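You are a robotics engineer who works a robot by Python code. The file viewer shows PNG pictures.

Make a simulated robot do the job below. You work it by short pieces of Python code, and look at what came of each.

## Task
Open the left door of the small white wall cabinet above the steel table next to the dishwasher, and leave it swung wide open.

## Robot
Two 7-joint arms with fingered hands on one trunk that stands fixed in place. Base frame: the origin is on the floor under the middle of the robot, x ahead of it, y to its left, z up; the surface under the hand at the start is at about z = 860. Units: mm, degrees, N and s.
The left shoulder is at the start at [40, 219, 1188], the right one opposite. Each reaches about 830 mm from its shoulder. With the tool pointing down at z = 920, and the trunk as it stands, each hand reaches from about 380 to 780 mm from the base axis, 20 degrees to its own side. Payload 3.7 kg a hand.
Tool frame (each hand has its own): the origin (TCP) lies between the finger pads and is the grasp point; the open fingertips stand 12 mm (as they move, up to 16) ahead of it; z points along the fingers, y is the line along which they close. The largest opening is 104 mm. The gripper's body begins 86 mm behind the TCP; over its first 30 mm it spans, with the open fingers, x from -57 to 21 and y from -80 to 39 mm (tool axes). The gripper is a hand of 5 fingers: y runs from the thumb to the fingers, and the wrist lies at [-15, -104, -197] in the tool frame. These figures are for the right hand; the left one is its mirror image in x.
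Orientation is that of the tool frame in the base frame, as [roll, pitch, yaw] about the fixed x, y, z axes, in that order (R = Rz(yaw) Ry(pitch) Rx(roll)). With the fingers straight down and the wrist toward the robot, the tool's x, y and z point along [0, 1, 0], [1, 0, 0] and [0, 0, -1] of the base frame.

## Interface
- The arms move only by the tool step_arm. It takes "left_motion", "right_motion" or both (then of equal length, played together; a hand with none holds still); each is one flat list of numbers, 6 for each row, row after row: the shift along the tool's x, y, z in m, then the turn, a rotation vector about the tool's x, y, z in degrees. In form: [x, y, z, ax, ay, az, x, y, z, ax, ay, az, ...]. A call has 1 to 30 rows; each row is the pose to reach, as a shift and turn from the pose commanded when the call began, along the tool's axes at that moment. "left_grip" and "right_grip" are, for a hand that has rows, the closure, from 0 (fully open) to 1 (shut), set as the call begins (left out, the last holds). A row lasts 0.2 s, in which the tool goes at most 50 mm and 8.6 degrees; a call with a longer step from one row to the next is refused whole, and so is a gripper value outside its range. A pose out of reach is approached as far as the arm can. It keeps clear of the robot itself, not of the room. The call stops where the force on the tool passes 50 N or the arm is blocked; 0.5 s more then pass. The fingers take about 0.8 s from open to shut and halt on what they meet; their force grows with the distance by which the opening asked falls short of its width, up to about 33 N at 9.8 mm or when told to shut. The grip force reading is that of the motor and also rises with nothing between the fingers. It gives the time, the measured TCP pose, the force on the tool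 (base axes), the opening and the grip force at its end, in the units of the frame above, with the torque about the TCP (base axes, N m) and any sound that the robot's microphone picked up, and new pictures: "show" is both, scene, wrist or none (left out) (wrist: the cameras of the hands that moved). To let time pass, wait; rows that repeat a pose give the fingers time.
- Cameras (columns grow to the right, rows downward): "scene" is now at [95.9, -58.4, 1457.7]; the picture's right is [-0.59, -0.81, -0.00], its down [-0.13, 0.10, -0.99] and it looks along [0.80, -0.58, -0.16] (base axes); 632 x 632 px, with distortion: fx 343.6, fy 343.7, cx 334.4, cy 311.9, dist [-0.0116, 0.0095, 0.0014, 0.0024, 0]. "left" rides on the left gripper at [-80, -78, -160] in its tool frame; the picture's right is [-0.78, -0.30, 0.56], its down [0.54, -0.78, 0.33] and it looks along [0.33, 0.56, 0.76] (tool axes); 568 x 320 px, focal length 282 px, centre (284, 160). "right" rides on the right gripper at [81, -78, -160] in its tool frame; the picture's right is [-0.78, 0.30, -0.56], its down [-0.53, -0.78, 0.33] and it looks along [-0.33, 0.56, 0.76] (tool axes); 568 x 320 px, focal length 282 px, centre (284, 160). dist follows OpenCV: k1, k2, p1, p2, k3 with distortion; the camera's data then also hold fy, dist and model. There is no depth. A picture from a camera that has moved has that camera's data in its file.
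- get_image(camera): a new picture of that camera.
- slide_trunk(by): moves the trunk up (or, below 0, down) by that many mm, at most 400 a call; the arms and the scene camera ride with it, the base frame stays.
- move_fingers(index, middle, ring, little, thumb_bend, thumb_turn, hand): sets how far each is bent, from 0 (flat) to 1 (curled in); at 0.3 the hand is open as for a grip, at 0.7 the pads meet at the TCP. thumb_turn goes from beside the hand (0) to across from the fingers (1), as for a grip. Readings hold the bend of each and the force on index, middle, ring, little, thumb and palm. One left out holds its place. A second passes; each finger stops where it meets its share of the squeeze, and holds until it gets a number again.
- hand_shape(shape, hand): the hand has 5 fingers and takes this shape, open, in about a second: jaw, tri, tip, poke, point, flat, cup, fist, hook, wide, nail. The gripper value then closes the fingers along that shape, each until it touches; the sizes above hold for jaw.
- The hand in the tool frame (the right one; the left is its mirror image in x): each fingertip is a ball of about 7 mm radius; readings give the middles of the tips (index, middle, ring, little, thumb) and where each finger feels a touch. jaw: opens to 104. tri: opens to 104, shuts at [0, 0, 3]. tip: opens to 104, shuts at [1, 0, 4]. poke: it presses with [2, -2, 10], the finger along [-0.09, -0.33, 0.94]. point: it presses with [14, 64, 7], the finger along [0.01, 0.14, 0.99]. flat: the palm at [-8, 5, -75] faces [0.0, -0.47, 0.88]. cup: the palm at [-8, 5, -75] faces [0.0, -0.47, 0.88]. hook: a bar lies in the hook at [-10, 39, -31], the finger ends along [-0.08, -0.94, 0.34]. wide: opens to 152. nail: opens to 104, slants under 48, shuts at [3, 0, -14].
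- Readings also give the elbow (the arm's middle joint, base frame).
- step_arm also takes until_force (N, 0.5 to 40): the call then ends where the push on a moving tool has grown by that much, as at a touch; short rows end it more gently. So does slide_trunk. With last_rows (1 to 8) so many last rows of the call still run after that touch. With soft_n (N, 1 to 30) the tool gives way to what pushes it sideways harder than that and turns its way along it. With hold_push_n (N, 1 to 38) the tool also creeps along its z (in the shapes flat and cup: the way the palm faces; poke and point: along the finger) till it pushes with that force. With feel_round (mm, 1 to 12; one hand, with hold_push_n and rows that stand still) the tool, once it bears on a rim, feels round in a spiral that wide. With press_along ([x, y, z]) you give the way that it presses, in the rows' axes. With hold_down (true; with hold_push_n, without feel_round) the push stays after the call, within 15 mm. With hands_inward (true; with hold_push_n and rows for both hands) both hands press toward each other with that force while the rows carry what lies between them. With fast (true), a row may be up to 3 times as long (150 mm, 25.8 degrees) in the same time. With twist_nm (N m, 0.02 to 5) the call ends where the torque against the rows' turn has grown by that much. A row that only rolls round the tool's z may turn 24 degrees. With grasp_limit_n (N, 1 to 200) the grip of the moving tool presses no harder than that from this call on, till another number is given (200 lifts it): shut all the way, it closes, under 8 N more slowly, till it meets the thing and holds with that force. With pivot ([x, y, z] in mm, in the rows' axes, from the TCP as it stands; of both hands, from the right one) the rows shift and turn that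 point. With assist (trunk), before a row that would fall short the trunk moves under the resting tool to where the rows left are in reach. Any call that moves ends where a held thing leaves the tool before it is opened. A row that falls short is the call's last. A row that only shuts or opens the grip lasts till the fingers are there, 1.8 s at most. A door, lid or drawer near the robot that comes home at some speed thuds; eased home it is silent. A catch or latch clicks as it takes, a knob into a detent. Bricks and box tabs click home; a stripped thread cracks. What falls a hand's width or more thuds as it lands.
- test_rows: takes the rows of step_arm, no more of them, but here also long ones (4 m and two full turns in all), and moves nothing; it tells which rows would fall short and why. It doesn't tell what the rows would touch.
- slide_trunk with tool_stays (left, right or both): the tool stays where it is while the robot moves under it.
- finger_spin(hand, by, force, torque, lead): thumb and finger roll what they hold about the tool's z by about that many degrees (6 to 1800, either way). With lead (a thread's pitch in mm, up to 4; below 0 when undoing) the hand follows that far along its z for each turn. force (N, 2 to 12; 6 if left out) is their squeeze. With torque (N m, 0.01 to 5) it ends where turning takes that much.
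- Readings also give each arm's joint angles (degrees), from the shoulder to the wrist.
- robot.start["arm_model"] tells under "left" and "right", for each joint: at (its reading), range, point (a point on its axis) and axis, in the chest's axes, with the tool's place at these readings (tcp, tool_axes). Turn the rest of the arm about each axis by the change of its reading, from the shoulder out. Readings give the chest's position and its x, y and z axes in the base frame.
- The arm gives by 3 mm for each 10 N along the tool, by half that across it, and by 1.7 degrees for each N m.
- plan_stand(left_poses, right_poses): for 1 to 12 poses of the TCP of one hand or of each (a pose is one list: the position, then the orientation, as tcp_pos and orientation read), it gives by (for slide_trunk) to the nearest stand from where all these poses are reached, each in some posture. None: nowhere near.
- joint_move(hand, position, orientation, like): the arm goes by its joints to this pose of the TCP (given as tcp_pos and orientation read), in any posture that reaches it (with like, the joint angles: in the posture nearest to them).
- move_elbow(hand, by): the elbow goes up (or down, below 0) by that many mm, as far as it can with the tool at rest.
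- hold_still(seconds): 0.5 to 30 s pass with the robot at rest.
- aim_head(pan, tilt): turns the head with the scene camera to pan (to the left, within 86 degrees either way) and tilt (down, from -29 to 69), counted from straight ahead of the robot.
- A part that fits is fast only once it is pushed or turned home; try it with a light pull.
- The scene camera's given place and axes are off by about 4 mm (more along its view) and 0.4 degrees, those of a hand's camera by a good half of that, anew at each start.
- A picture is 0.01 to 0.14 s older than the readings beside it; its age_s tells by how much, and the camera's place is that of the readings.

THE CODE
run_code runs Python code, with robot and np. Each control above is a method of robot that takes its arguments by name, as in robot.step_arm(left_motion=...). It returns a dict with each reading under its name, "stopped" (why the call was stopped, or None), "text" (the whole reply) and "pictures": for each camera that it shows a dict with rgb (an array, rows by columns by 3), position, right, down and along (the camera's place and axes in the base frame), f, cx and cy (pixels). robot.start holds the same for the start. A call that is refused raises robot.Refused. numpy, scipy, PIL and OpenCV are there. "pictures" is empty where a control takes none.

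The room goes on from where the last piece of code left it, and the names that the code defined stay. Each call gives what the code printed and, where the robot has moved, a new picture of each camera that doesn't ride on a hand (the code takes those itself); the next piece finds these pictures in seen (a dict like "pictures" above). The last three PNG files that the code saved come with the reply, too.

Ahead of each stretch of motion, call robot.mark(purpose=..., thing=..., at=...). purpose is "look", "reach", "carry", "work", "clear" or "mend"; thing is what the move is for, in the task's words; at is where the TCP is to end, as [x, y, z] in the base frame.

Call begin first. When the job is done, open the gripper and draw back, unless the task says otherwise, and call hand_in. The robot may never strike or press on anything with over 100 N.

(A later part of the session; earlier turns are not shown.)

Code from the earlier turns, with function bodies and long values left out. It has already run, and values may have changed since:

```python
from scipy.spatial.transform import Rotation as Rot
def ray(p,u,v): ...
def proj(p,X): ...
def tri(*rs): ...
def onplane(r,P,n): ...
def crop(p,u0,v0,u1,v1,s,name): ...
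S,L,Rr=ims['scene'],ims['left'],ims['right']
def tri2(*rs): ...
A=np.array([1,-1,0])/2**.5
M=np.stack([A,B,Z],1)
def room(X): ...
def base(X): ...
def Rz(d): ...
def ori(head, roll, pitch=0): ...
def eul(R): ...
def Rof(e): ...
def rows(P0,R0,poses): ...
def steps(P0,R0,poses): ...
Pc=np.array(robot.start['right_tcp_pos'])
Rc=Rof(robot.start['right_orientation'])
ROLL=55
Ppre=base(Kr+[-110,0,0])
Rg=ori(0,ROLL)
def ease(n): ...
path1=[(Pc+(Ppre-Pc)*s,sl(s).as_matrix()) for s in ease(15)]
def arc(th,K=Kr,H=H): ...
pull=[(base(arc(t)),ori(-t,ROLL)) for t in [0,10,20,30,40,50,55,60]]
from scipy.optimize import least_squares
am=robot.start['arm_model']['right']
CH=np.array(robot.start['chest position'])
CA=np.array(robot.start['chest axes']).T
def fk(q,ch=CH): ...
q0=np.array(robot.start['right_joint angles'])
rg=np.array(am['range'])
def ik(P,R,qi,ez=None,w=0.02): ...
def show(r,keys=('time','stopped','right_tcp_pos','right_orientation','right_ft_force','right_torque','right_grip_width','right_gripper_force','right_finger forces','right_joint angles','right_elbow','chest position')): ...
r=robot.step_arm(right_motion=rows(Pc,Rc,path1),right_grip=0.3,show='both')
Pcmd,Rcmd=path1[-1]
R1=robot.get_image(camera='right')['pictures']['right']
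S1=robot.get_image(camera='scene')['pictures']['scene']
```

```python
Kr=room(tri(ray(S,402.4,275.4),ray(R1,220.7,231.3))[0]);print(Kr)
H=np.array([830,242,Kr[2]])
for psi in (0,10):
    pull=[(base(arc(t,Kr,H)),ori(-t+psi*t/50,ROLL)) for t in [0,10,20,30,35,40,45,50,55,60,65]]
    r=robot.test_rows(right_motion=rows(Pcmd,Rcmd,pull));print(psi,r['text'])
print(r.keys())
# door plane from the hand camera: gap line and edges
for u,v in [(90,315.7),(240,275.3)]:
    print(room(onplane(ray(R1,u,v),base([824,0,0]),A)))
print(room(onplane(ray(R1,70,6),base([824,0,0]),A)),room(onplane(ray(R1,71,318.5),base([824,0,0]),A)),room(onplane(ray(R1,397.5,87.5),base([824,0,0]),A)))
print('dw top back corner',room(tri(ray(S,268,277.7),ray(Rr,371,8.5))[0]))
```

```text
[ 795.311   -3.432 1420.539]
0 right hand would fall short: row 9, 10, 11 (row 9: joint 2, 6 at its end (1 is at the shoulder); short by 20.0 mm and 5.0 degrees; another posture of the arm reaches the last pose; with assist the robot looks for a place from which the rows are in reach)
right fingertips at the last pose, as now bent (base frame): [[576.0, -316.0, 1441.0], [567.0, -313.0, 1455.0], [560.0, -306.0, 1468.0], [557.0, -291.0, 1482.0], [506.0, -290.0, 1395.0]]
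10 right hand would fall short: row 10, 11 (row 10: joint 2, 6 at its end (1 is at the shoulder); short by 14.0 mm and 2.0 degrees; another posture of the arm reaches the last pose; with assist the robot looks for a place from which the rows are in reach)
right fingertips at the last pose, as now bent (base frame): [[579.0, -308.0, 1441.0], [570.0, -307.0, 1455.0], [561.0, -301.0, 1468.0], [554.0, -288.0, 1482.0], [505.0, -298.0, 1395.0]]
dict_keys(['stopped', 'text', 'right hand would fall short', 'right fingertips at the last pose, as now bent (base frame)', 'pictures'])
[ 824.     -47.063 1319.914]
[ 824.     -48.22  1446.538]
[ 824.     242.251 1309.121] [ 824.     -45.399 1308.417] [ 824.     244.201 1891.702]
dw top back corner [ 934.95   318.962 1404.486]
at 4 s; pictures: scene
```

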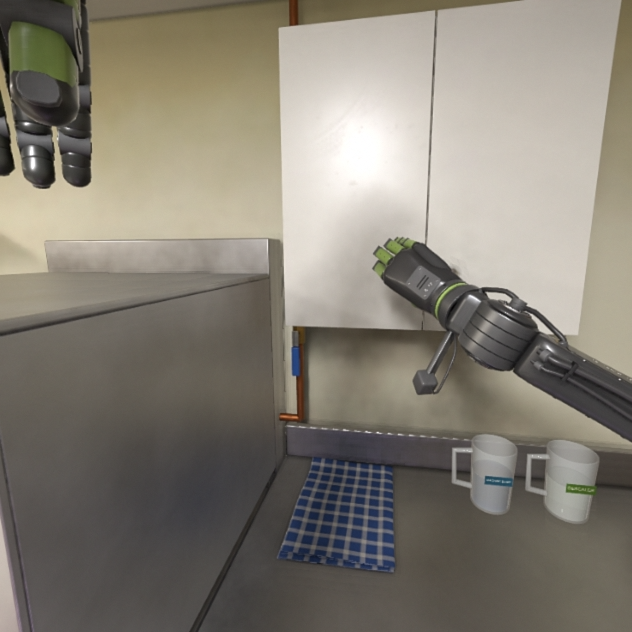

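```python
Pg=base(Kr+[-3,0,0])+Rg[:,0]*2
robot.mark(purpose='reach',thing='knob of the left door of the white wall cabinet',at=[float(v) for v in Pg])
pp=[(Pcmd+(Pg-Pcmd)*s,Rg) for s in [0.18,0.42,0.66,0.84,0.95,1.0]]
r=robot.step_arm(right_motion=rows(Pcmd,Rcmd,pp));show(r)
Pcmd,Rcmd=pp[-1]
R2=robot.get_image(camera='right')['pictures']['right']
crop(R2,0,0,568,320,2,'a.png');crop(R2,220,140,360,280,7,'b.png');print(proj(R2,base(Kr)))
```

```text
time 5.9
stopped None
right_tcp_pos [559.4, -561.2, 1420.2]
right_orientation [89.7, 55.0, 44.8]
right_ft_force [-0.3, 1.1, 0.2]
right_torque [-0.01, 0.03, -0.03]
right_grip_width 72.9
right_gripper_force 0.1
right_finger forces [0.0, 0.1, 0.0, 0.0, 0.0, 0.1]
right_joint angles [-12.0, 105.9, 31.6, 92.8, 6.8, -23.5, 31.4]
right_elbow [77.0, -523.7, 1279.7]
chest position [0.1, -2.5, 1188.6]
room tcp [ 792.384   -1.273 1420.2  ]
[277.371 213.647]
at 6 s; pictures: scene, a.png, b.png
```

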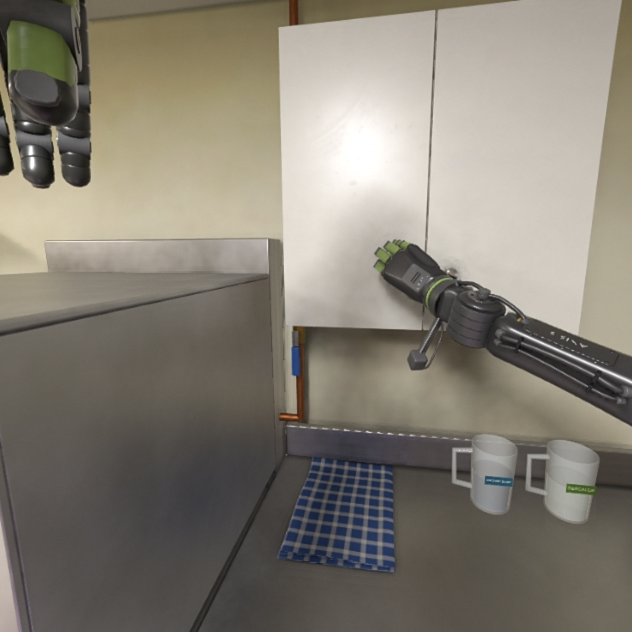

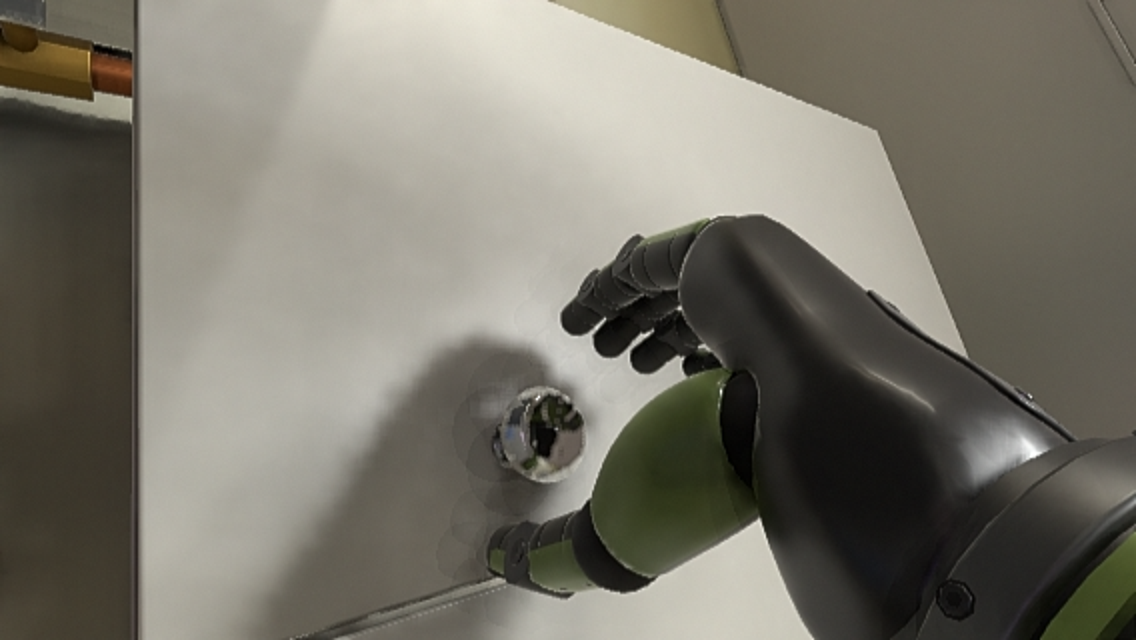

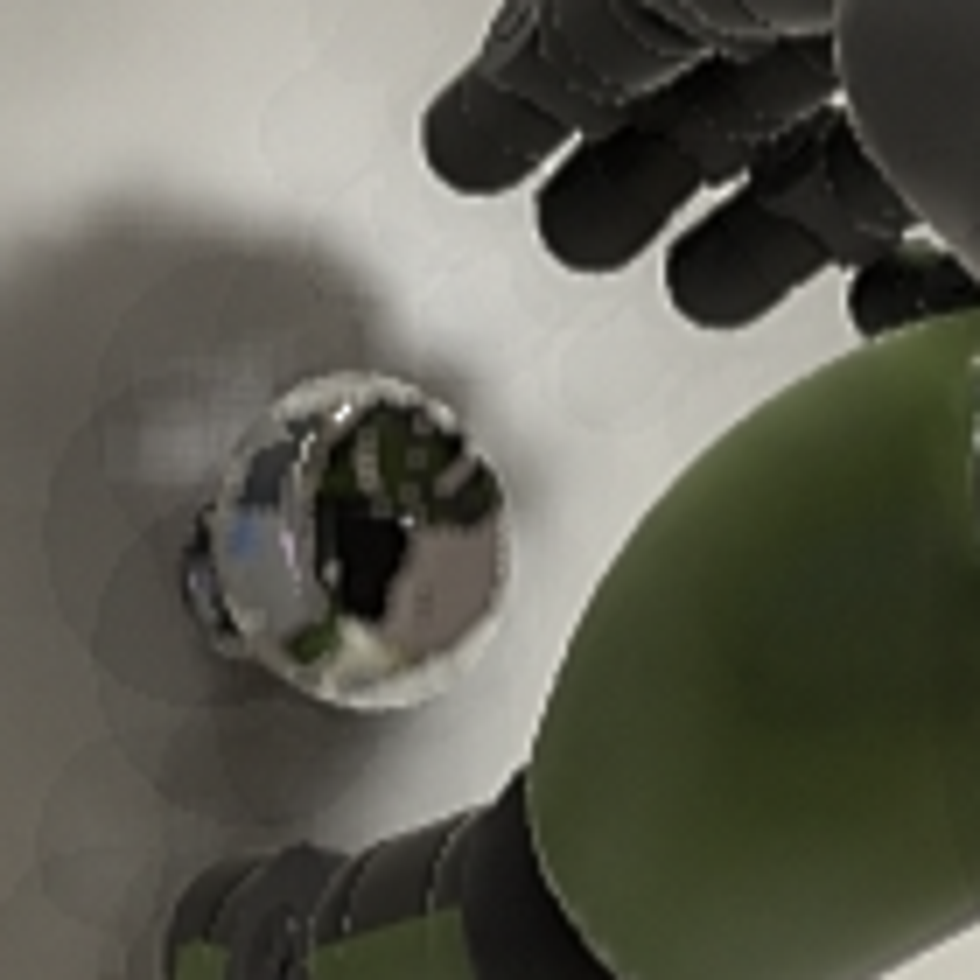

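```python
k1=ray(R1,220.7,231.3);k2=ray(R2,271.2,216.6);ks=ray(S,402.4,275.4)
for rs in ([k1,k2],[ks,k2],[ks,k1,k2]):
    X,e=tri(*rs);print(room(X),e,'dia',35.4*((X-R1['position'])@R1['along'])/282.4*0.97,48.3*((X-R2['position'])@R2['along'])/282.4*0.98)
print('TL',room(tri(ray(R1,397.5,87.5),ray(R2,438.3,64.5))[0]),room(tri(ray(S,279,28.5),ray(R2,438.3,64.5))[0]))
# check camera mount with own fingertips
Pm=np.array(r['right_tcp_pos']);Rm=Rof(r['right_orientation'])
for t in r['right_fingertips']: print(t,proj(R2,Pm+Rm@np.array(t)))
print('seen index',220+478/7-.5,140+137/7-.5,'middle',220+595/7-.5,140+213/7-.5,'ring',220+722/7-.5,140+272/7-.5)
# gap line in the door plane from both hand views: b must agree
for a in (818,824,830,836):
    print(a,room(onplane(ray(R1,200,286),base([a,0,0]),A)),room(onplane(ray(R2,200,303.5),base([a,0,0]),A)), 'stem base',proj(R2,base([a,Kr[1],Kr[2]+1])))
```

```text
[ 819.047   -2.116 1430.664] [0.3410294858074723, 0.3410294858073692] dia 35.018242104921775 36.39698613941809
[ 802.966   -3.87  1420.143] [0.16536841754290207, 0.16536841754309872] dia 32.71522413784213 33.22333993159269
[ 801.197   -3.625 1420.831] [0.6240251719540915, 2.104749429040911, 1.5944917522360968] dia 32.60918674911663 33.07762657043981
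TL [ 829.855  249.294 1903.784] [ 827.123  245.089 1895.628]
[6.0, 42.6, 4.6] [286.268 158.435]
[-10.5, 44.2, 4.2] [303.381 167.918]
[-26.8, 43.8, 0.0] [321.95  177.433]
[-43.0, 44.5, -13.2] [348.534 182.533]
[0.0, -43.1, 3.2] [253.846 273.679]
seen index 287.7857142857143 159.07142857142858 middle 304.5 169.92857142857142 ring 322.6428571428571 178.35714285714286
818 [ 818.     -47.23  1402.899] [ 818.     -46.611 1368.857] stem base [262.009 219.233]
824 [ 824.     -47.776 1404.858] [ 824.     -47.461 1370.785] stem base [258.074 220.603]
830 [ 830.     -48.322 1406.816] [ 830.     -48.311 1372.712] stem base [254.302 221.915]
836 [ 836.     -48.868 1408.774] [ 836.    -49.16 1374.64] stem base [250.683 223.175]
at 6 s; pictures: none, as the robot has not moved
```

```python
Kr=np.array([802.5,-3.9,1420.2])
Pg=base(Kr+[1.5,-0.5,0.5])+Rg[:,0]*2
robot.mark(purpose='reach',thing='knob of the left door of the white wall cabinet',at=[float(v) for v in Pg])
pp=[(Pcmd+(Pg-Pcmd)*s,Rg) for s in [0.6,1.0]]
r=robot.step_arm(right_motion=rows(Pcmd,Rcmd,pp),right_grip=0.48);show(r)
Pcmd,Rcmd=pp[-1]
if r['stopped'] is None and np.linalg.norm(r['right_ft_force'])<4:
    r=robot.step_arm(right_motion=[0]*6,right_grip=1.0);print(r['text'])
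R3=robot.get_image(camera='right')['pictures']['right']
crop(R3,220,140,360,280,7,'b.png')
```

```text
time 6.8
stopped None
right_tcp_pos [568.9, -570.2, 1420.1]
right_orientation [89.7, 55.0, 44.8]
right_ft_force [0.2, 0.6, 0.1]
right_torque [0.02, 0.01, -0.01]
right_grip_width 52.1
right_gripper_force 0.0
right_finger forces [0.2, 0.0, 0.0, 0.0, 0.0, 0.0]
right_joint angles [-15.4, 106.8, 33.6, 89.5, 4.5, -21.4, 34.2]
right_elbow [81.1, -518.6, 1282.2]
chest position [0.0, -2.5, 1188.6]
room tcp [ 805.465   -0.919 1420.1  ]
time: 8.7
left_tcp_pos: [291.2, -53.1, 1511.2]
left_orientation: [179.9, 0.0, 90.0]
left_ft_force: [0.2, 0.1, 0.0]
left_mean force: [-0.07, -0.11, 0.13]
left_torque: [0.0, 0.03, 0.01]
left_grip_width: 103.5
left_gripper_force: 0.0
left_shape: jaw
left_bend: [0.3, 0.3, 0.3, 0.3, 0.3, 0.97]
left_finger forces: [0.0, 0.0, 0.1, 0.1, 0.0, 0.0]
left_fingertips: [[-6.0, 58.1, 3.2], [9.7, 59.3, 3.9], [28.7, 59.9, -0.1], [43.5, 57.2, -18.4], [-0.2, -59.1, 2.2]]
left_joint angles: [165.9, -9.0, -95.0, 33.2, 122.0, -115.1, 47.9]
left_elbow: [114.6, 146.9, 1490.9]
right_tcp_pos: [566.9, -572.6, 1419.9]
right_orientation: [89.9, 54.8, 44.9]
right_ft_force: [-2.1, -1.9, 0.2]
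right_mean force: [-0.67, -0.32, -0.12]
right_torque: [-0.03, -0.01, 0.0]
right_grip_width: 23.8
right_gripper_force: 33.0
right_shape: jaw
right_bend: [0.6, 0.6, 0.64, 0.64, 0.59, 1.0]
right_finger forces: [15.1, 9.1, 0.0, 0.0, 29.0, 0.0]
right_fingertips: [[7.2, 20.0, 4.2], [-10.5, 19.6, 4.4], [-26.6, 14.8, -0.5], [-42.8, 16.6, -11.8], [-0.1, -21.3, 2.0]]
right_touch: [[5.9, 17.5, 4.2], [-9.4, 15.8, 3.8], -, -, [0.2, -16.6, 1.5]]
right_joint angles: [-15.4, 106.7, 33.6, 89.5, 4.3, -21.4, 34.2]
right_elbow: [83.1, -518.1, 1282.1]
right joints allow a turn about the tool's z of: [170.0, -40.0]
trunk travel left (down, up): [-425.0, 46.0]
chest position: [1.3, -4.2, 1187.4]
chest axes: [[1.0, -0.0004, -0.0004], [0.0004, 1.0, 0.0035], [0.0004, -0.0035, 1.0]]
head pan, tilt: [-36.4, 9.1]
at 9 s; pictures: scene, b.png
```

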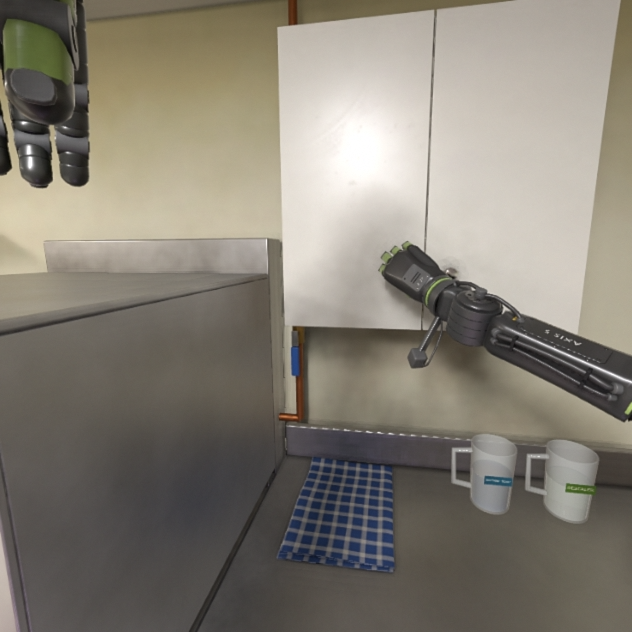

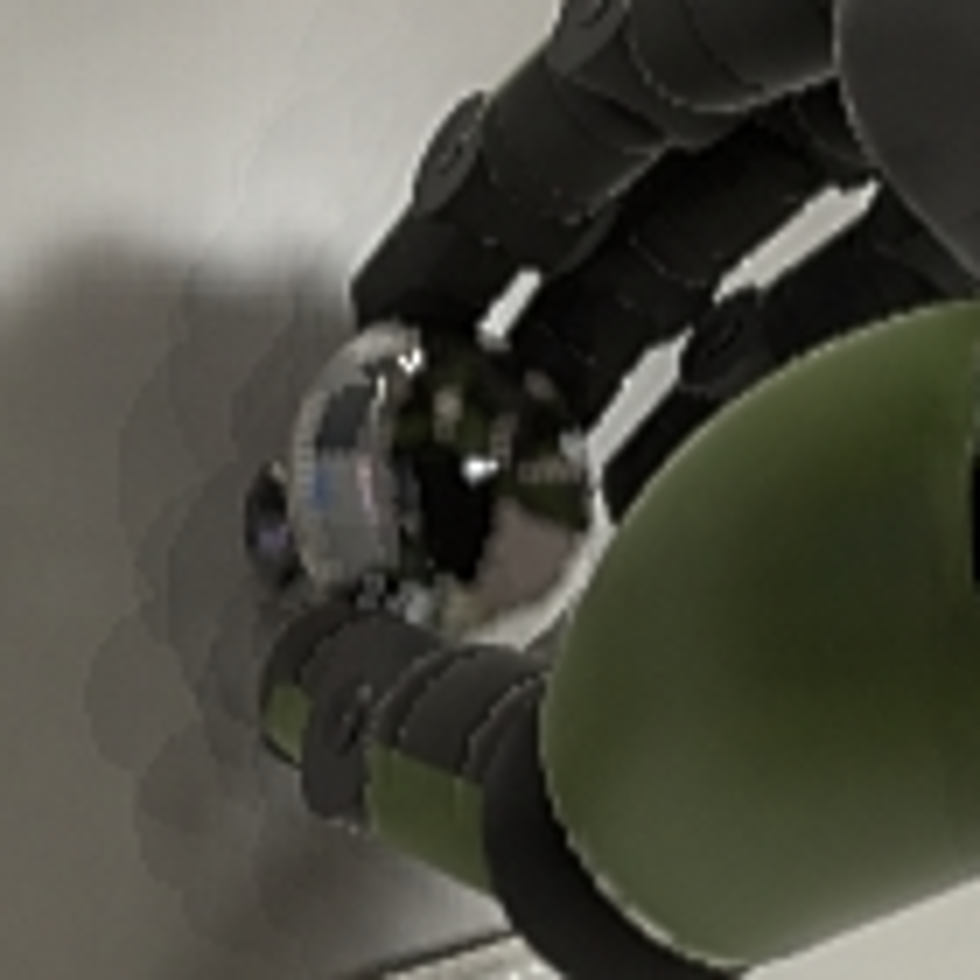

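```python
H=np.array([835,243,room(Pcmd)[2]]);G=room(Pcmd)
ths=[0.6,1.5,2.8,4.6,7,10,13.5,17.5,21.5,25.5,29.5,33.5,37.2,40.5,43.3,45.5,47.1,48]
pull=[(base(arc(t,G,H)),ori(-t+5*t/48,ROLL)) for t in ths]
tr=robot.test_rows(right_motion=rows(Pcmd,Rcmd,pull));print(tr['text'])
robot.mark(purpose='work',thing='left door of the white wall cabinet',at=[float(v) for v in pull[-1][0]])
r=robot.step_arm(right_motion=rows(Pcmd,Rcmd,pull),soft_n=8);print(r['text'])
print(room(r['right_tcp_pos']),room(pull[-1][0]),eul(pull[-1][1]))
R4=robot.get_image(camera='right')['pictures']['right'];crop(R4,0,0,568,320,2,'a.png')
L4=robot.get_image(camera='left')['pictures']['left'];crop(L4,0,0,568,320,2,'b.png')
```

```text
every row is in reach
right fingertips at the last pose, as now bent (base frame): [[540.0, -378.0, 1425.0], [530.0, -378.0, 1440.0], [516.0, -375.0, 1450.0], [508.0, -363.0, 1464.0], [503.0, -377.0, 1408.0]]
time: 12.8
left_tcp_pos: [289.3, -53.6, 1511.1]
left_orientation: [179.8, 0.0, 90.0]
left_ft_force: [-1.0, 0.0, -0.3]
left_torque: [0.05, 0.04, 0.01]
left_grip_width: 103.5
left_gripper_force: 0.1
left_shape: jaw
left_bend: [0.3, 0.3, 0.3, 0.3, 0.3, 0.97]
left_finger forces: [0.0, 0.0, 0.0, 0.0, 0.1, 0.0]
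left_fingertips: [[-6.0, 58.1, 3.2], [9.7, 59.3, 3.9], [28.7, 59.9, -0.1], [43.5, 57.2, -18.4], [-0.2, -59.1, 2.2]]
left_joint angles: [165.9, -9.5, -95.0, 32.8, 122.0, -115.2, 47.9]
left_elbow: [116.9, 145.7, 1486.9]
right_tcp_pos: [509.1, -375.4, 1419.6]
right_orientation: [90.7, 54.9, 4.8]
right_ft_force: [-8.7, -0.9, 0.6]
right_torque: [0.22, 0.02, -0.36]
right_grip_width: 21.9
right_gripper_force: 33.0
right_shape: jaw
right_bend: [0.61, 0.61, 0.64, 0.65, 0.59, 1.0]
right_finger forces: [15.5, 9.8, 0.0, 0.1, 33.4, 0.0]
right_fingertips: [[6.6, 19.2, 2.1], [-12.1, 19.2, 3.9], [-26.6, 14.8, -0.5], [-42.8, 16.6, -11.8], [-0.4, -20.6, 3.2]]
right_touch: [[4.4, 15.8, 3.4], [-9.5, 15.4, 4.0], -, -, [0.7, -15.8, 2.9]]
right_joint angles: [-29.1, 148.0, 42.5, 103.7, 28.5, -102.2, 38.6]
right_elbow: [186.3, -376.7, 1423.8]
right joints allow a turn about the tool's z of: [20.0, -70.0]
trunk travel left (down, up): [-425.0, 46.0]
chest position: [-0.8, -2.0, 1186.5]
chest axes: [[1.0, 0.0, 0.0006], [0.0, 1.0, 0.002], [-0.0006, -0.002, 1.0]]
head pan, tilt: [-36.4, 9.1]
[ 625.436   94.54  1419.6  ] [ 631.255  101.262 1419.062] [90. 55.  2.]
at 13 s; pictures: scene, a.png, b.png
```

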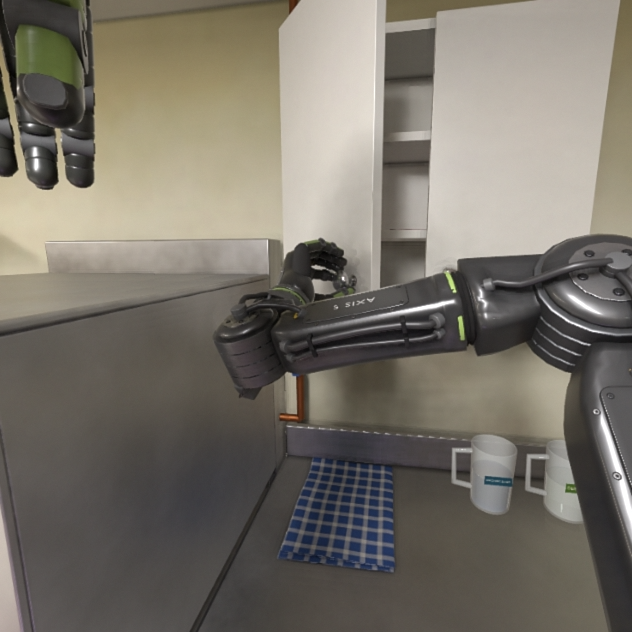

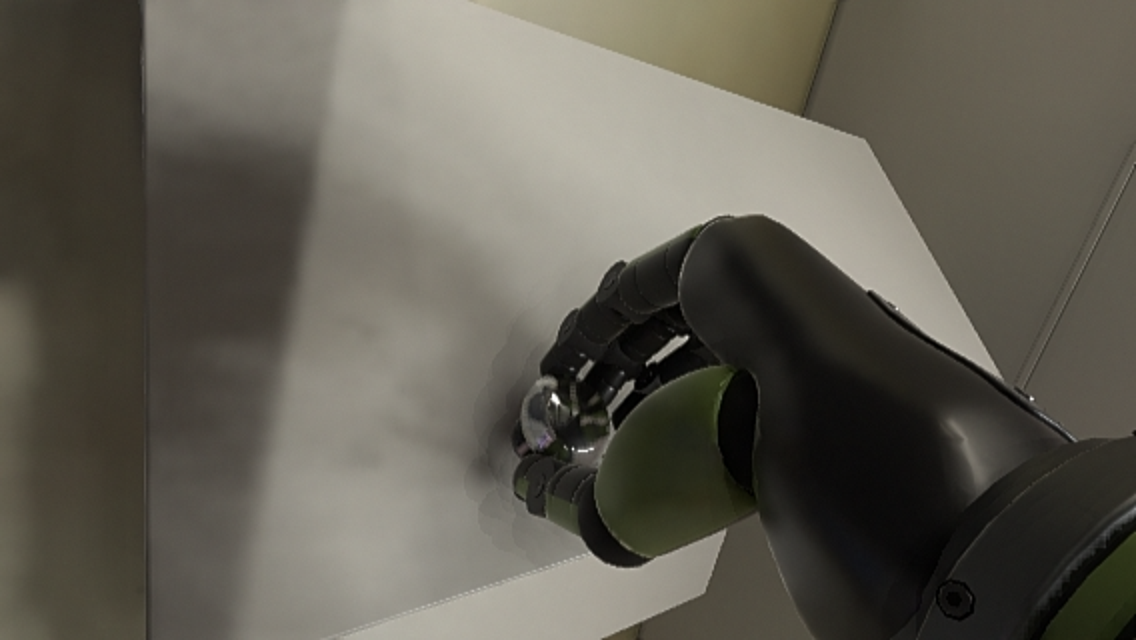

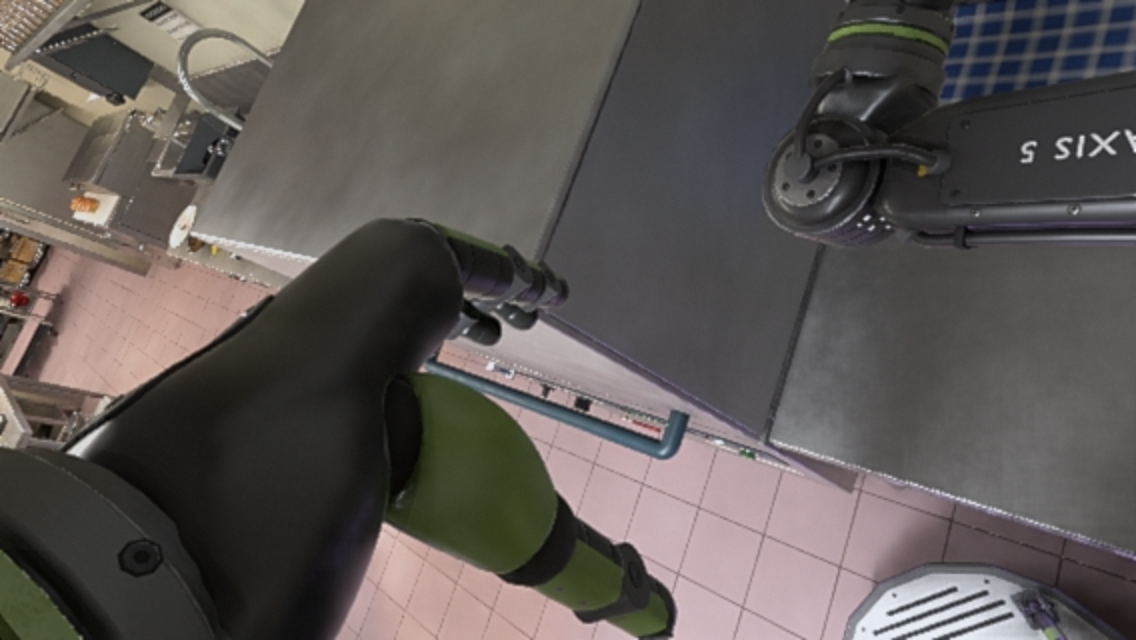

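```python
from scipy.interpolate import CubicSpline,PchipInterpolator
S4=seen['scene']
g=S4['rgb'].astype(float).mean(2)
for v in (60,150,220): print(v,g[v,368:392].round(0))
Hh=np.array([828,244.,0]);W=291
def door_pt(th,rad,back=0,z=1420):
    t=np.radians(th);return np.array([Hh[0]-rad*np.sin(t)+back*np.cos(t),Hh[1]-rad*np.cos(t)-back*np.sin(t),z])
for th in (46,47,48,49): print(th,[proj(S4,base(door_pt(th,W,bk,1630))).round(1) for bk in (0,18)],proj(R4,base(door_pt(th,W,0,1420))))
def hand_spheres(yt):
    s=[]
    for x,dx,dz in [(6,5,0),(-10.5,2,0),(-27,0,-4),(-43,-1,-17)]:
        ch=np.array([[x,yt,4+dz],[x+dx*.4,yt+7,-15+dz],[x+dx*.8,yt*.6+24,-40+dz*.6],[x+dx,28,-78]])
        for i in range(3):
            for u in (0,.33,.66): s.append([*(ch[i]+(ch[i+1]-ch[i])*u),7+i*1.2])
        s.append([*ch[3],11])
    for p,rr in [([0,-yt,3],8),([0,-yt-6,-20],10),([0,-yt*.6-24,-45],11),([0,-45,-75],19),([-3,-45,-105],22),([-5,-10,-110],27),([-32,-10,-110],27),([-15,-55,-140],35),([-15,-104,-197],55),([81,-78,-160],28)]: s.append([*p,rr])
    return np.array(s,float)
def clear(P,R,th,yt,knob=True):
    s=hand_spheres(yt);X=(M.T@(P[:,None]+R@s[:,:3].T)).T
    t=np.radians(th);u=np.array([-np.sin(t),-np.cos(t),0]);n=np.array([np.cos(t),-np.sin(t),0])
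    c=np.stack([(X-Hh)@u,(X-Hh)@n,X[:,2]],1)
    d=np.linalg.norm(c-np.clip(c,[0,0,1308],[W,18,1895]),axis=1)-s[:,3]
    dk=np.linalg.norm(X-door_pt(th,248,-26),axis=1)-s[:,3]-16.5
    return round(d.min(),1),round(dk.min(),1),int(d.argmin())
Pm=np.array(r['right_tcp_pos']);Rm=Rof(r['right_orientation'])
print(clear(Pm,Rm,47.7,20))
p0=room(Pm)
WP=np.array([[0,p0[0],p0[1],-40.2],[2,604,109,-37],[4,572,103,-24],[6,550,60,-9],[8,556,5,6],[10,598,-32,21],[12,655,-22,35],[14,690,14,42]])
cs=CubicSpline(WP[:,0],WP[:,1:],bc_type=((1,[-5,4,0.5]),(1,[10,15,1.5])))
go=[(base([*cs(i)[:2],1420]),ori(cs(i)[2],ROLL)) for i in np.arange(1,15)]
for t in np.arange(0,14.1,.5):
    c=cs(t);print(t,c.round(0),clear(base([*c[:2],1420]),ori(c[2],ROLL),47.7,41))
print(steps(Pm,Rm,go))
```

```text
60 [211. 211. 211. 213. 212. 213. 223. 224. 187. 185. 184. 186. 184. 184.
 185. 186. 148.  90.  75.  77.  77.  77.  78.  77.]
150 [198. 197. 198. 196. 204. 218. 179. 172. 174. 173. 173. 174. 173. 174.
 137.  88.  76.  78.  78.  79.  80.  80.  81.  80.]
220 [179. 179. 183. 193. 179. 159. 158. 160. 162. 162. 162. 162. 158. 119.
  90.  91.  93.  92.  93.  94.  94.  93.  94.  93.]
46 [array([378.3, 130.2]), array([387.8, 132.8])] [270.298 283.68 ]
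47 [array([375.5, 129.4]), array([385.3, 132. ])] [273.866 282.933]
48 [array([372.6, 128.7]), array([382.7, 131.2])] [277.539 282.022]
49 [array([369.7, 127.9]), array([380. , 130.5])] [281.318 280.938]
(np.float64(12.9), np.float64(-4.6), 40)
0.0 [625.  95. -40.] (np.float64(10.4), np.float64(16.0), 40)
0.5 [622.  97. -40.] (np.float64(14.7), np.float64(15.8), 40)
1.0 [617. 101. -39.] (np.float64(20.6), np.float64(16.5), 40)
1.5 [611. 106. -39.] (np.float64(27.3), np.float64(18.1), 40)
2.0 [604. 109. -37.] (np.float64(33.7), np.float64(20.5), 40)
2.5 [596. 111. -35.] (np.float64(39.0), np.float64(23.5), 40)
3.0 [588. 111. -31.] (np.float64(43.1), np.float64(26.8), 40)
3.5 [580. 108. -28.] (np.float64(46.2), np.float64(30.0), 40)
4.0 [572. 103. -24.] (np.float64(48.6), np.float64(32.9), 40)
4.5 [565.  95. -20.] (np.float64(50.6), np.float64(35.5), 40)
5.0 [559.  85. -16.] (np.float64(53.0), np.float64(38.3), 40)
5.5 [554.  73. -13.] (np.float64(56.3), np.float64(41.9), 40)
6.0 [550.  60.  -9.] (np.float64(59.7), np.float64(46.4), 10)
6.5 [548.  46.  -5.] (np.float64(56.2), np.float64(51.5), 10)
7.0 [549.  32.  -2.] (np.float64(53.6), np.float64(57.1), 10)
7.5 [551.  18.   2.] (np.float64(51.8), np.float64(62.6), 10)
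8.0 [556.   5.   6.] (np.float64(50.0), np.float64(67.6), 0)
8.5 [563.  -7.  10.] (np.float64(47.8), np.float64(72.0), 0)
9.0 [573. -18.  13.] (np.float64(46.2), np.float64(75.4), 0)
9.5 [585. -27.  17.] (np.float64(44.6), np.float64(77.7), 0)
10.0 [598. -32.  21.] (np.float64(40.7), np.float64(78.3), 0)
10.5 [612. -34.  25.] (np.float64(34.5), np.float64(76.9), 0)
11.0 [627. -33.  29.] (np.float64(28.2), np.float64(73.9), 0)
11.5 [642. -29.  32.] (np.float64(22.9), np.float64(69.8), 0)
12.0 [655. -22.  35.] (np.float64(19.6), np.float64(64.8), 1)
12.5 [667. -13.  38.] (np.float64(14.6), np.float64(59.2), 3)
13.0 [676.  -4.  40.] (np.float64(10.5), np.float64(53.6), 3)
13.5 [684.   6.  41.] (np.float64(8.3), np.float64(47.9), 4)
14.0 [690.  14.  42.] (np.float64(5.2), np.float64(42.5), 6)
[(10.7, 1.4), (15.2, 2.5), (16.0, 5.6), (17.8, 7.4), (22.5, 7.5), (26.4, 7.5), (27.8, 7.5), (28.2, 7.5), (28.8, 7.5), (28.5, 7.5), (29.2, 7.5), (29.8, 6.5), (27.9, 4.5), (22.6, 2.5)]
at 13 s; pictures: none, as the robot has not moved
```

```python
robot.mark(purpose='clear',thing='knob of the left door of the white wall cabinet',at=[float(v) for v in Pm])
r=robot.step_arm(right_motion=[0]*6,right_grip=0.35);show(r);print(r['right_fingertips'])
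R5=robot.get_image(camera='right')['pictures']['right'];crop(R5,0,0,568,320,2,'a.png')
S5=robot.get_image(camera='scene')['pictures']['scene']
g=S5['rgb'].astype(float).mean(2);print(g[130,368:392].round(0))
Pm=np.array(r['right_tcp_pos']);Rm=Rof(r['right_orientation']);p0=room(Pm)
WP=np.array([[0,p0[0],p0[1],r['right_orientation'][2]-45],[2,606,105,-36],[4,580,90,-22],[6,567,45,-7],[8,580,-8,8],[10,620,-34,23],[12,668,-22,36],[14,698,10,42]])
# push: TCP rides behind the inner face, index finger about 235 mm from the hinge
def push_pose(th,head,yt=41,rad=240):
    R=ori(head,ROLL);t=np.radians(th);n=np.array([np.cos(t),-np.sin(t),0])
    off=M.T@R@np.array([6,yt,4.])
    p=door_pt(th,rad,18+7)-off;p[2]=1420
    for _ in range(3):
        s=hand_spheres(yt);X=p+(M.T@R@s[:,:3].T).T
        u=np.array([-np.sin(t),-np.cos(t),0]);ok=(X-Hh)@u<W+5
        d=((X-Hh)@n-18-s[:,3])[ok].min();p=p-n*d
    return p
for th,hd in [(47.3,42),(55,42),(65,40),(75,37),(82,35),(90,32),(94,31)]:
    p=push_pose(th,hd);print(th,p.round(0),clear(base(p),ori(hd,ROLL),th,41))
```

```text
time 14.5
stopped None
right_tcp_pos [514.4, -375.9, 1418.1]
right_orientation [90.8, 54.9, 5.0]
right_ft_force [-0.3, -0.7, 0.2]
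right_torque [-0.01, 0.01, -0.01]
right_grip_width 66.5
right_gripper_force 0.0
right_finger forces [0.0, 0.0, 0.0, 0.0, 0.0, 0.0]
right_joint angles [-29.1, 147.9, 42.6, 103.7, 28.5, -102.2, 38.6]
right_elbow [187.4, -374.7, 1423.2]
chest position [0.7, -2.1, 1188.4]
room tcp [ 629.537   97.934 1418.1  ]
[[5.6, 41.0, 3.7], [-11.1, 41.4, 3.9], [-27.0, 40.8, 1.8], [-42.3, 40.7, -11.6], [0.2, -42.9, 3.6]]
[213. 212. 213. 213. 214. 214. 218. 230. 205. 186. 186. 188. 188. 187.
 188. 191. 180. 101.  83.  86.  87.  88.  86.  85.]
47.3 [ 698.   24. 1420.] (np.float64(-0.0), np.float64(35.5), 6)
55 [ 671.   51. 1420.] (np.float64(-0.0), np.float64(32.8), 3)
65 [ 643.   86. 1420.] (np.float64(-0.0), np.float64(32.9), 3)
75 [ 622.  125. 1420.] (np.float64(0.0), np.float64(31.7), 3)
82 [ 612.  153. 1420.] (np.float64(0.0), np.float64(31.4), 0)
90 [ 604.  185. 1420.] (np.float64(0.0), np.float64(31.4), 0)
94 [ 602.  202. 1420.] (np.float64(0.0), np.float64(31.4), 0)
at 15 s; pictures: scene, a.png
```

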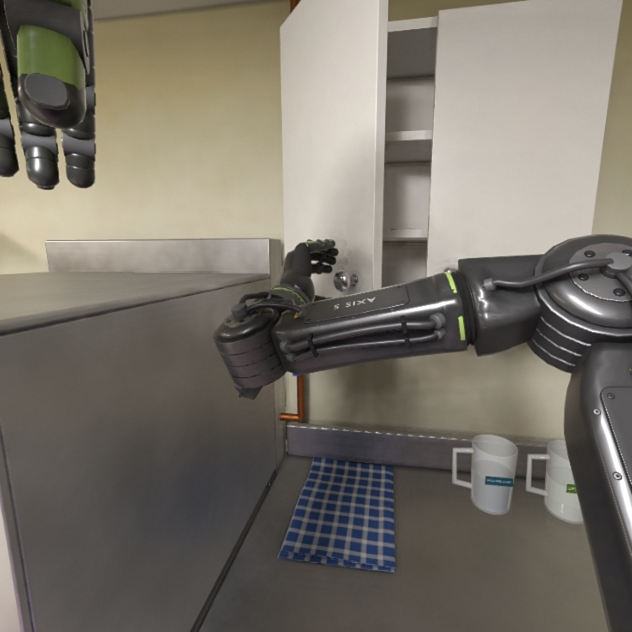

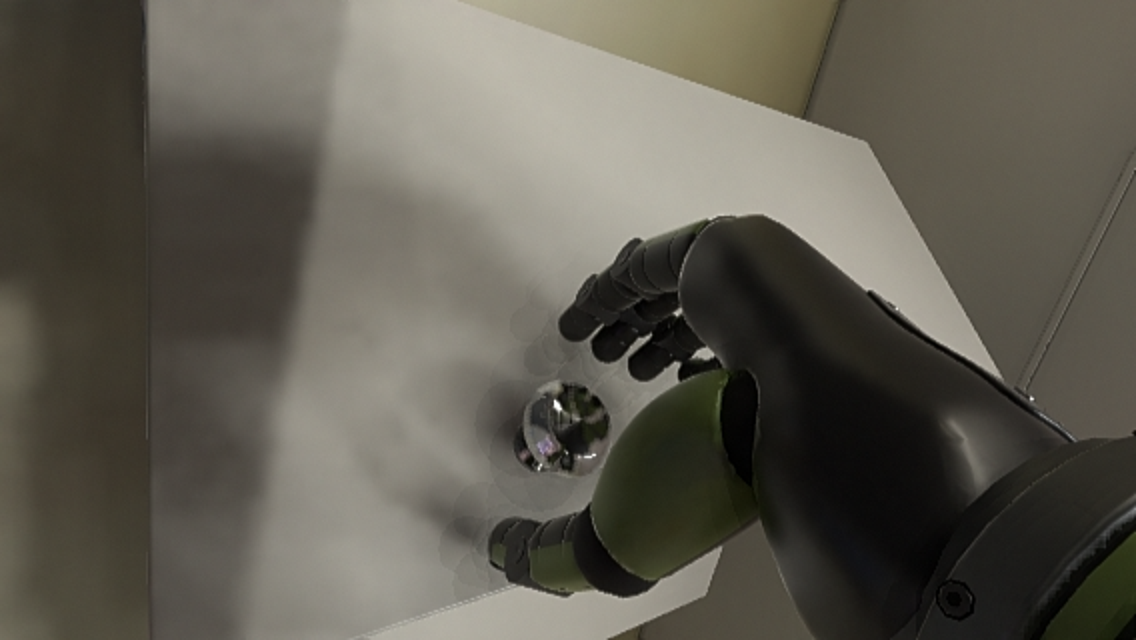

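```python
WP=np.array([[0,p0[0],p0[1],r['right_orientation'][2]-45],[2,607,107,-36],[4,578,92,-22],[6,565,45,-7],[8,579,-8,8],[10,622,-33,23],[12,673,-18,36],[14,703,14,42]])
cs=CubicSpline(WP[:,0],WP[:,1:],bc_type=((1,[-6,4,0.5]),(1,[5,8,1])))
go=[(base([*cs(i)[:2],1419]),ori(cs(i)[2],ROLL)) for i in np.arange(1,15)]
cl=[clear(base([*cs(t)[:2],1419]),ori(cs(t)[2],ROLL),47.2,41)[:2] for t in np.arange(0,14.1,.5)]
print(np.array(cl).T);print(steps(Pm,Rm,go))
def hd(th): return np.interp(th,[47,57,94],[42,42,30])
pushes=[(base(push_pose(t,hd(t))),ori(hd(t),ROLL)) for t in (50,60,70,80,88,95)]
tr=robot.test_rows(right_motion=rows(Pm,Rm,go+pushes));print(tr['text'])
if 'every row' in tr['text'] and np.min(cl)>3:
    robot.mark(purpose='reach',thing='inner face of the left door of the white wall cabinet',at=[float(v) for v in go[-1][0]])
    r=robot.step_arm(right_motion=rows(Pm,Rm,go));show(r)
    Pcmd,Rcmd=go[-1]
    R6=robot.get_image(camera='right')['pictures']['right'];crop(R6,0,0,568,320,2,'a.png')
```

```text
[[12.5 16.7 22.  27.4 32.2 35.4 37.6 39.1 40.2 41.6 44.  47.3 42.3 37.8
  35.6 34.  33.5 33.8 33.4 30.5 27.1 24.4 22.9 21.5 17.6 16.2 14.5 11.5
  10.3]
 [14.5 15.  16.6 19.7 20.4 21.1 22.1 23.3 24.5 25.8 27.7 31.  35.7 41.6
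  48.3 55.  61.  65.7 69.1 71.  71.7 70.9 69.  66.2 62.7 58.  52.5 48.2
  45.5]]
[(10.5, 1.7), (14.0, 3.0), (15.5, 6.2), (18.2, 7.8), (22.7, 7.6), (26.6, 7.4), (28.3, 7.5), (27.2, 7.5), (25.6, 7.6), (25.4, 7.4), (26.4, 7.1), (27.5, 5.9), (26.5, 4.0), (17.5, 2.0)]
every row is in reach
right fingertips at the last pose, as now bent (base frame): [[583.0, -243.0, 1439.0], [581.0, -253.0, 1453.0], [576.0, -261.0, 1466.0], [561.0, -266.0, 1478.0], [565.0, -313.0, 1397.0]]
time 18.4
stopped None
right_tcp_pos [507.6, -488.7, 1420.8]
right_orientation [89.8, 55.3, 87.2]
right_ft_force [-0.8, 0.1, 0.3]
right_torque [0.01, 0.01, 0.0]
right_grip_width 66.5
right_gripper_force 0.1
right_finger forces [0.0, 0.0, 0.0, 0.0, 0.0, 0.0]
right_joint angles [-17.8, 93.4, 50.6, 84.5, 164.7, -31.9, -120.8]
right_elbow [59.9, -530.6, 1218.2]
chest position [-0.2, -3.4, 1186.7]
room tcp [ 704.49    13.364 1420.8  ]
at 18 s; pictures: scene, a.png
```

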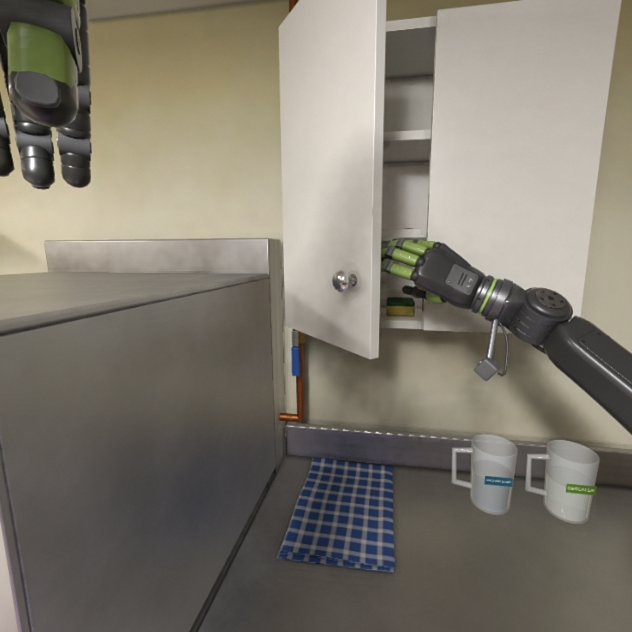

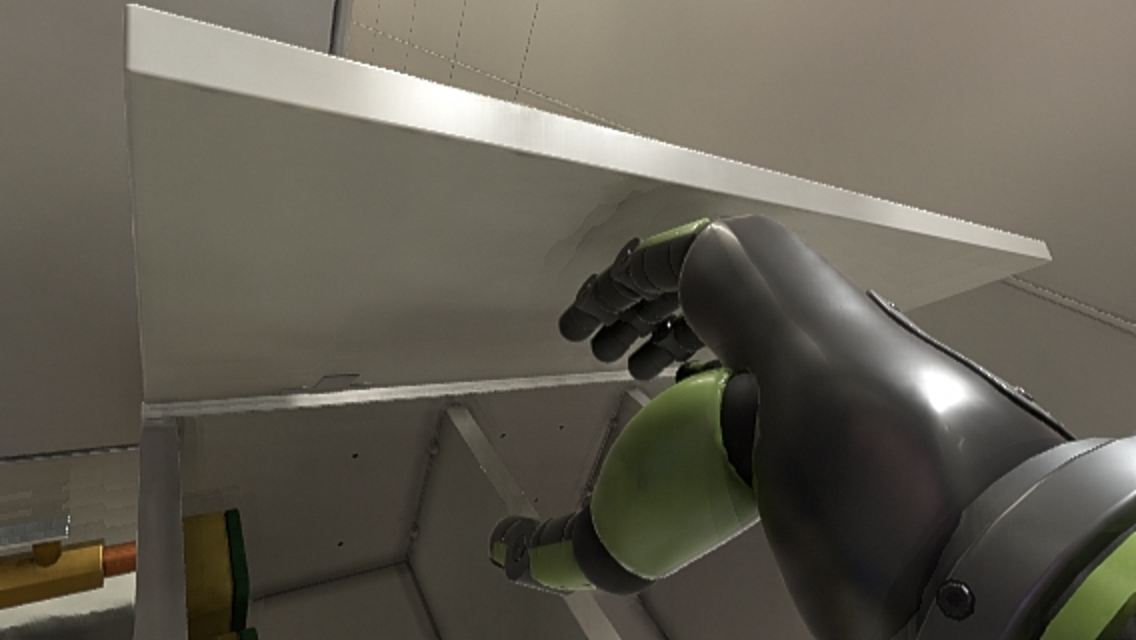

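```python
S6=seen['scene']
print('door corner',room(tri(ray(S6,369.5,358.5),ray(R6,63,1.5))[0]),room(tri(ray(S6,378.5,357.5),ray(R6,63.5,34.5))[0]),door_pt(47.2,W,0,1308),door_pt(47.2,W,18,1308))
ths=[46.3,47.8,49.8,52.5,55.8,59.5,63.3,67.1,70.8,74.2,77.2,79.7,81.5,82.6,83]
pu=[(base(push_pose(t,hd(t))),ori(hd(t),ROLL)) for t in ths]
print(steps(Pcmd,Rcmd,pu))
tr=robot.test_rows(right_motion=rows(Pcmd,Rcmd,pu+pushes[-2:]));print(tr['text'])
if 'every row' in tr['text']:
    robot.mark(purpose='work',thing='left door of the white wall cabinet',at=[float(v) for v in pu[-1][0]])
    r=robot.step_arm(right_motion=rows(Pcmd,Rcmd,pu));show(r);print(r['text'][-400:])
    Pcmd,Rcmd=pu[-1]
    R7=robot.get_image(camera='right')['pictures']['right'];crop(R7,0,0,568,320,2,'a.png')
    S7=robot.get_image(camera='scene')['pictures']['scene'];crop(S7,170,180,450,400,4,'b.png')
    for th in (80,83,86,90,95): print(th,[proj(S7,base(door_pt(th,W,bk,1308))).round(1) for bk in (0,18)])
```

```text
door corner [ 612.043   49.118 1306.61 ] [ 622.394   35.899 1306.333] [ 614.485   46.283 1308.   ] [ 626.715   33.075 1308.   ]
[(7.2, 0.0), (7.5, 0.0), (10.0, 0.0), (13.5, 0.0), (15.9, 0.0), (16.7, 0.8), (16.9, 1.2), (16.9, 1.2), (16.4, 1.2), (15.1, 1.1), (13.3, 1.0), (10.7, 0.8), (7.5, 0.6), (4.6, 0.4), (1.7, 0.1)]
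every row is in reach
right fingertips at the last pose, as now bent (base frame): [[584.0, -245.0, 1438.0], [581.0, -254.0, 1452.0], [576.0, -262.0, 1465.0], [561.0, -269.0, 1477.0], [565.0, -314.0, 1396.0]]
time 22.0
stopped None
right_tcp_pos [543.1, -320.5, 1421.0]
right_orientation [90.1, 55.5, 79.0]
right_ft_force [0.5, 0.8, -0.8]
right_torque [0.01, 0.03, 0.03]
right_grip_width 66.5
right_gripper_force 0.0
right_finger forces [0.0, 0.1, 0.0, 0.1, 0.0, 0.0]
right_joint angles [2.5, 128.7, 7.6, 111.5, 130.9, 25.1, -62.8]
right_elbow [51.5, -467.1, 1390.8]
chest position [-0.8, -1.8, 1187.8]
room tcp [ 610.657  157.402 1421.   ]
 1.8], [-42.6, 38.9, -11.8], [0.2, -42.9, 3.6]]
right_joint angles: [2.5, 128.7, 7.6, 111.5, 130.9, 25.1, -62.8]
right_elbow: [51.5, -467.1, 1390.8]
right joints allow a turn about the tool's z of: [50.0, -20.0]
trunk travel left (down, up): [-425.0, 46.0]
chest position: [-0.8, -1.8, 1187.8]
chest axes: [[1.0, 0.0, -0.0005], [0.0, 1.0, 0.0019], [0.0005, -0.0019, 1.0]]
head pan, tilt: [-36.4, 9.1]
80 [array([261.7, 367. ]), array([274.9, 366.8])]
83 [array([250.7, 366.9]), array([263.7, 367.1])]
86 [array([239.8, 366.8]), array([252.5, 367.1])]
90 [array([225.7, 366.2]), array([238. , 366.8])]
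95 [array([209. , 365.1]), array([220.5, 366.1])]
at 22 s; pictures: scene, a.png, b.png
```

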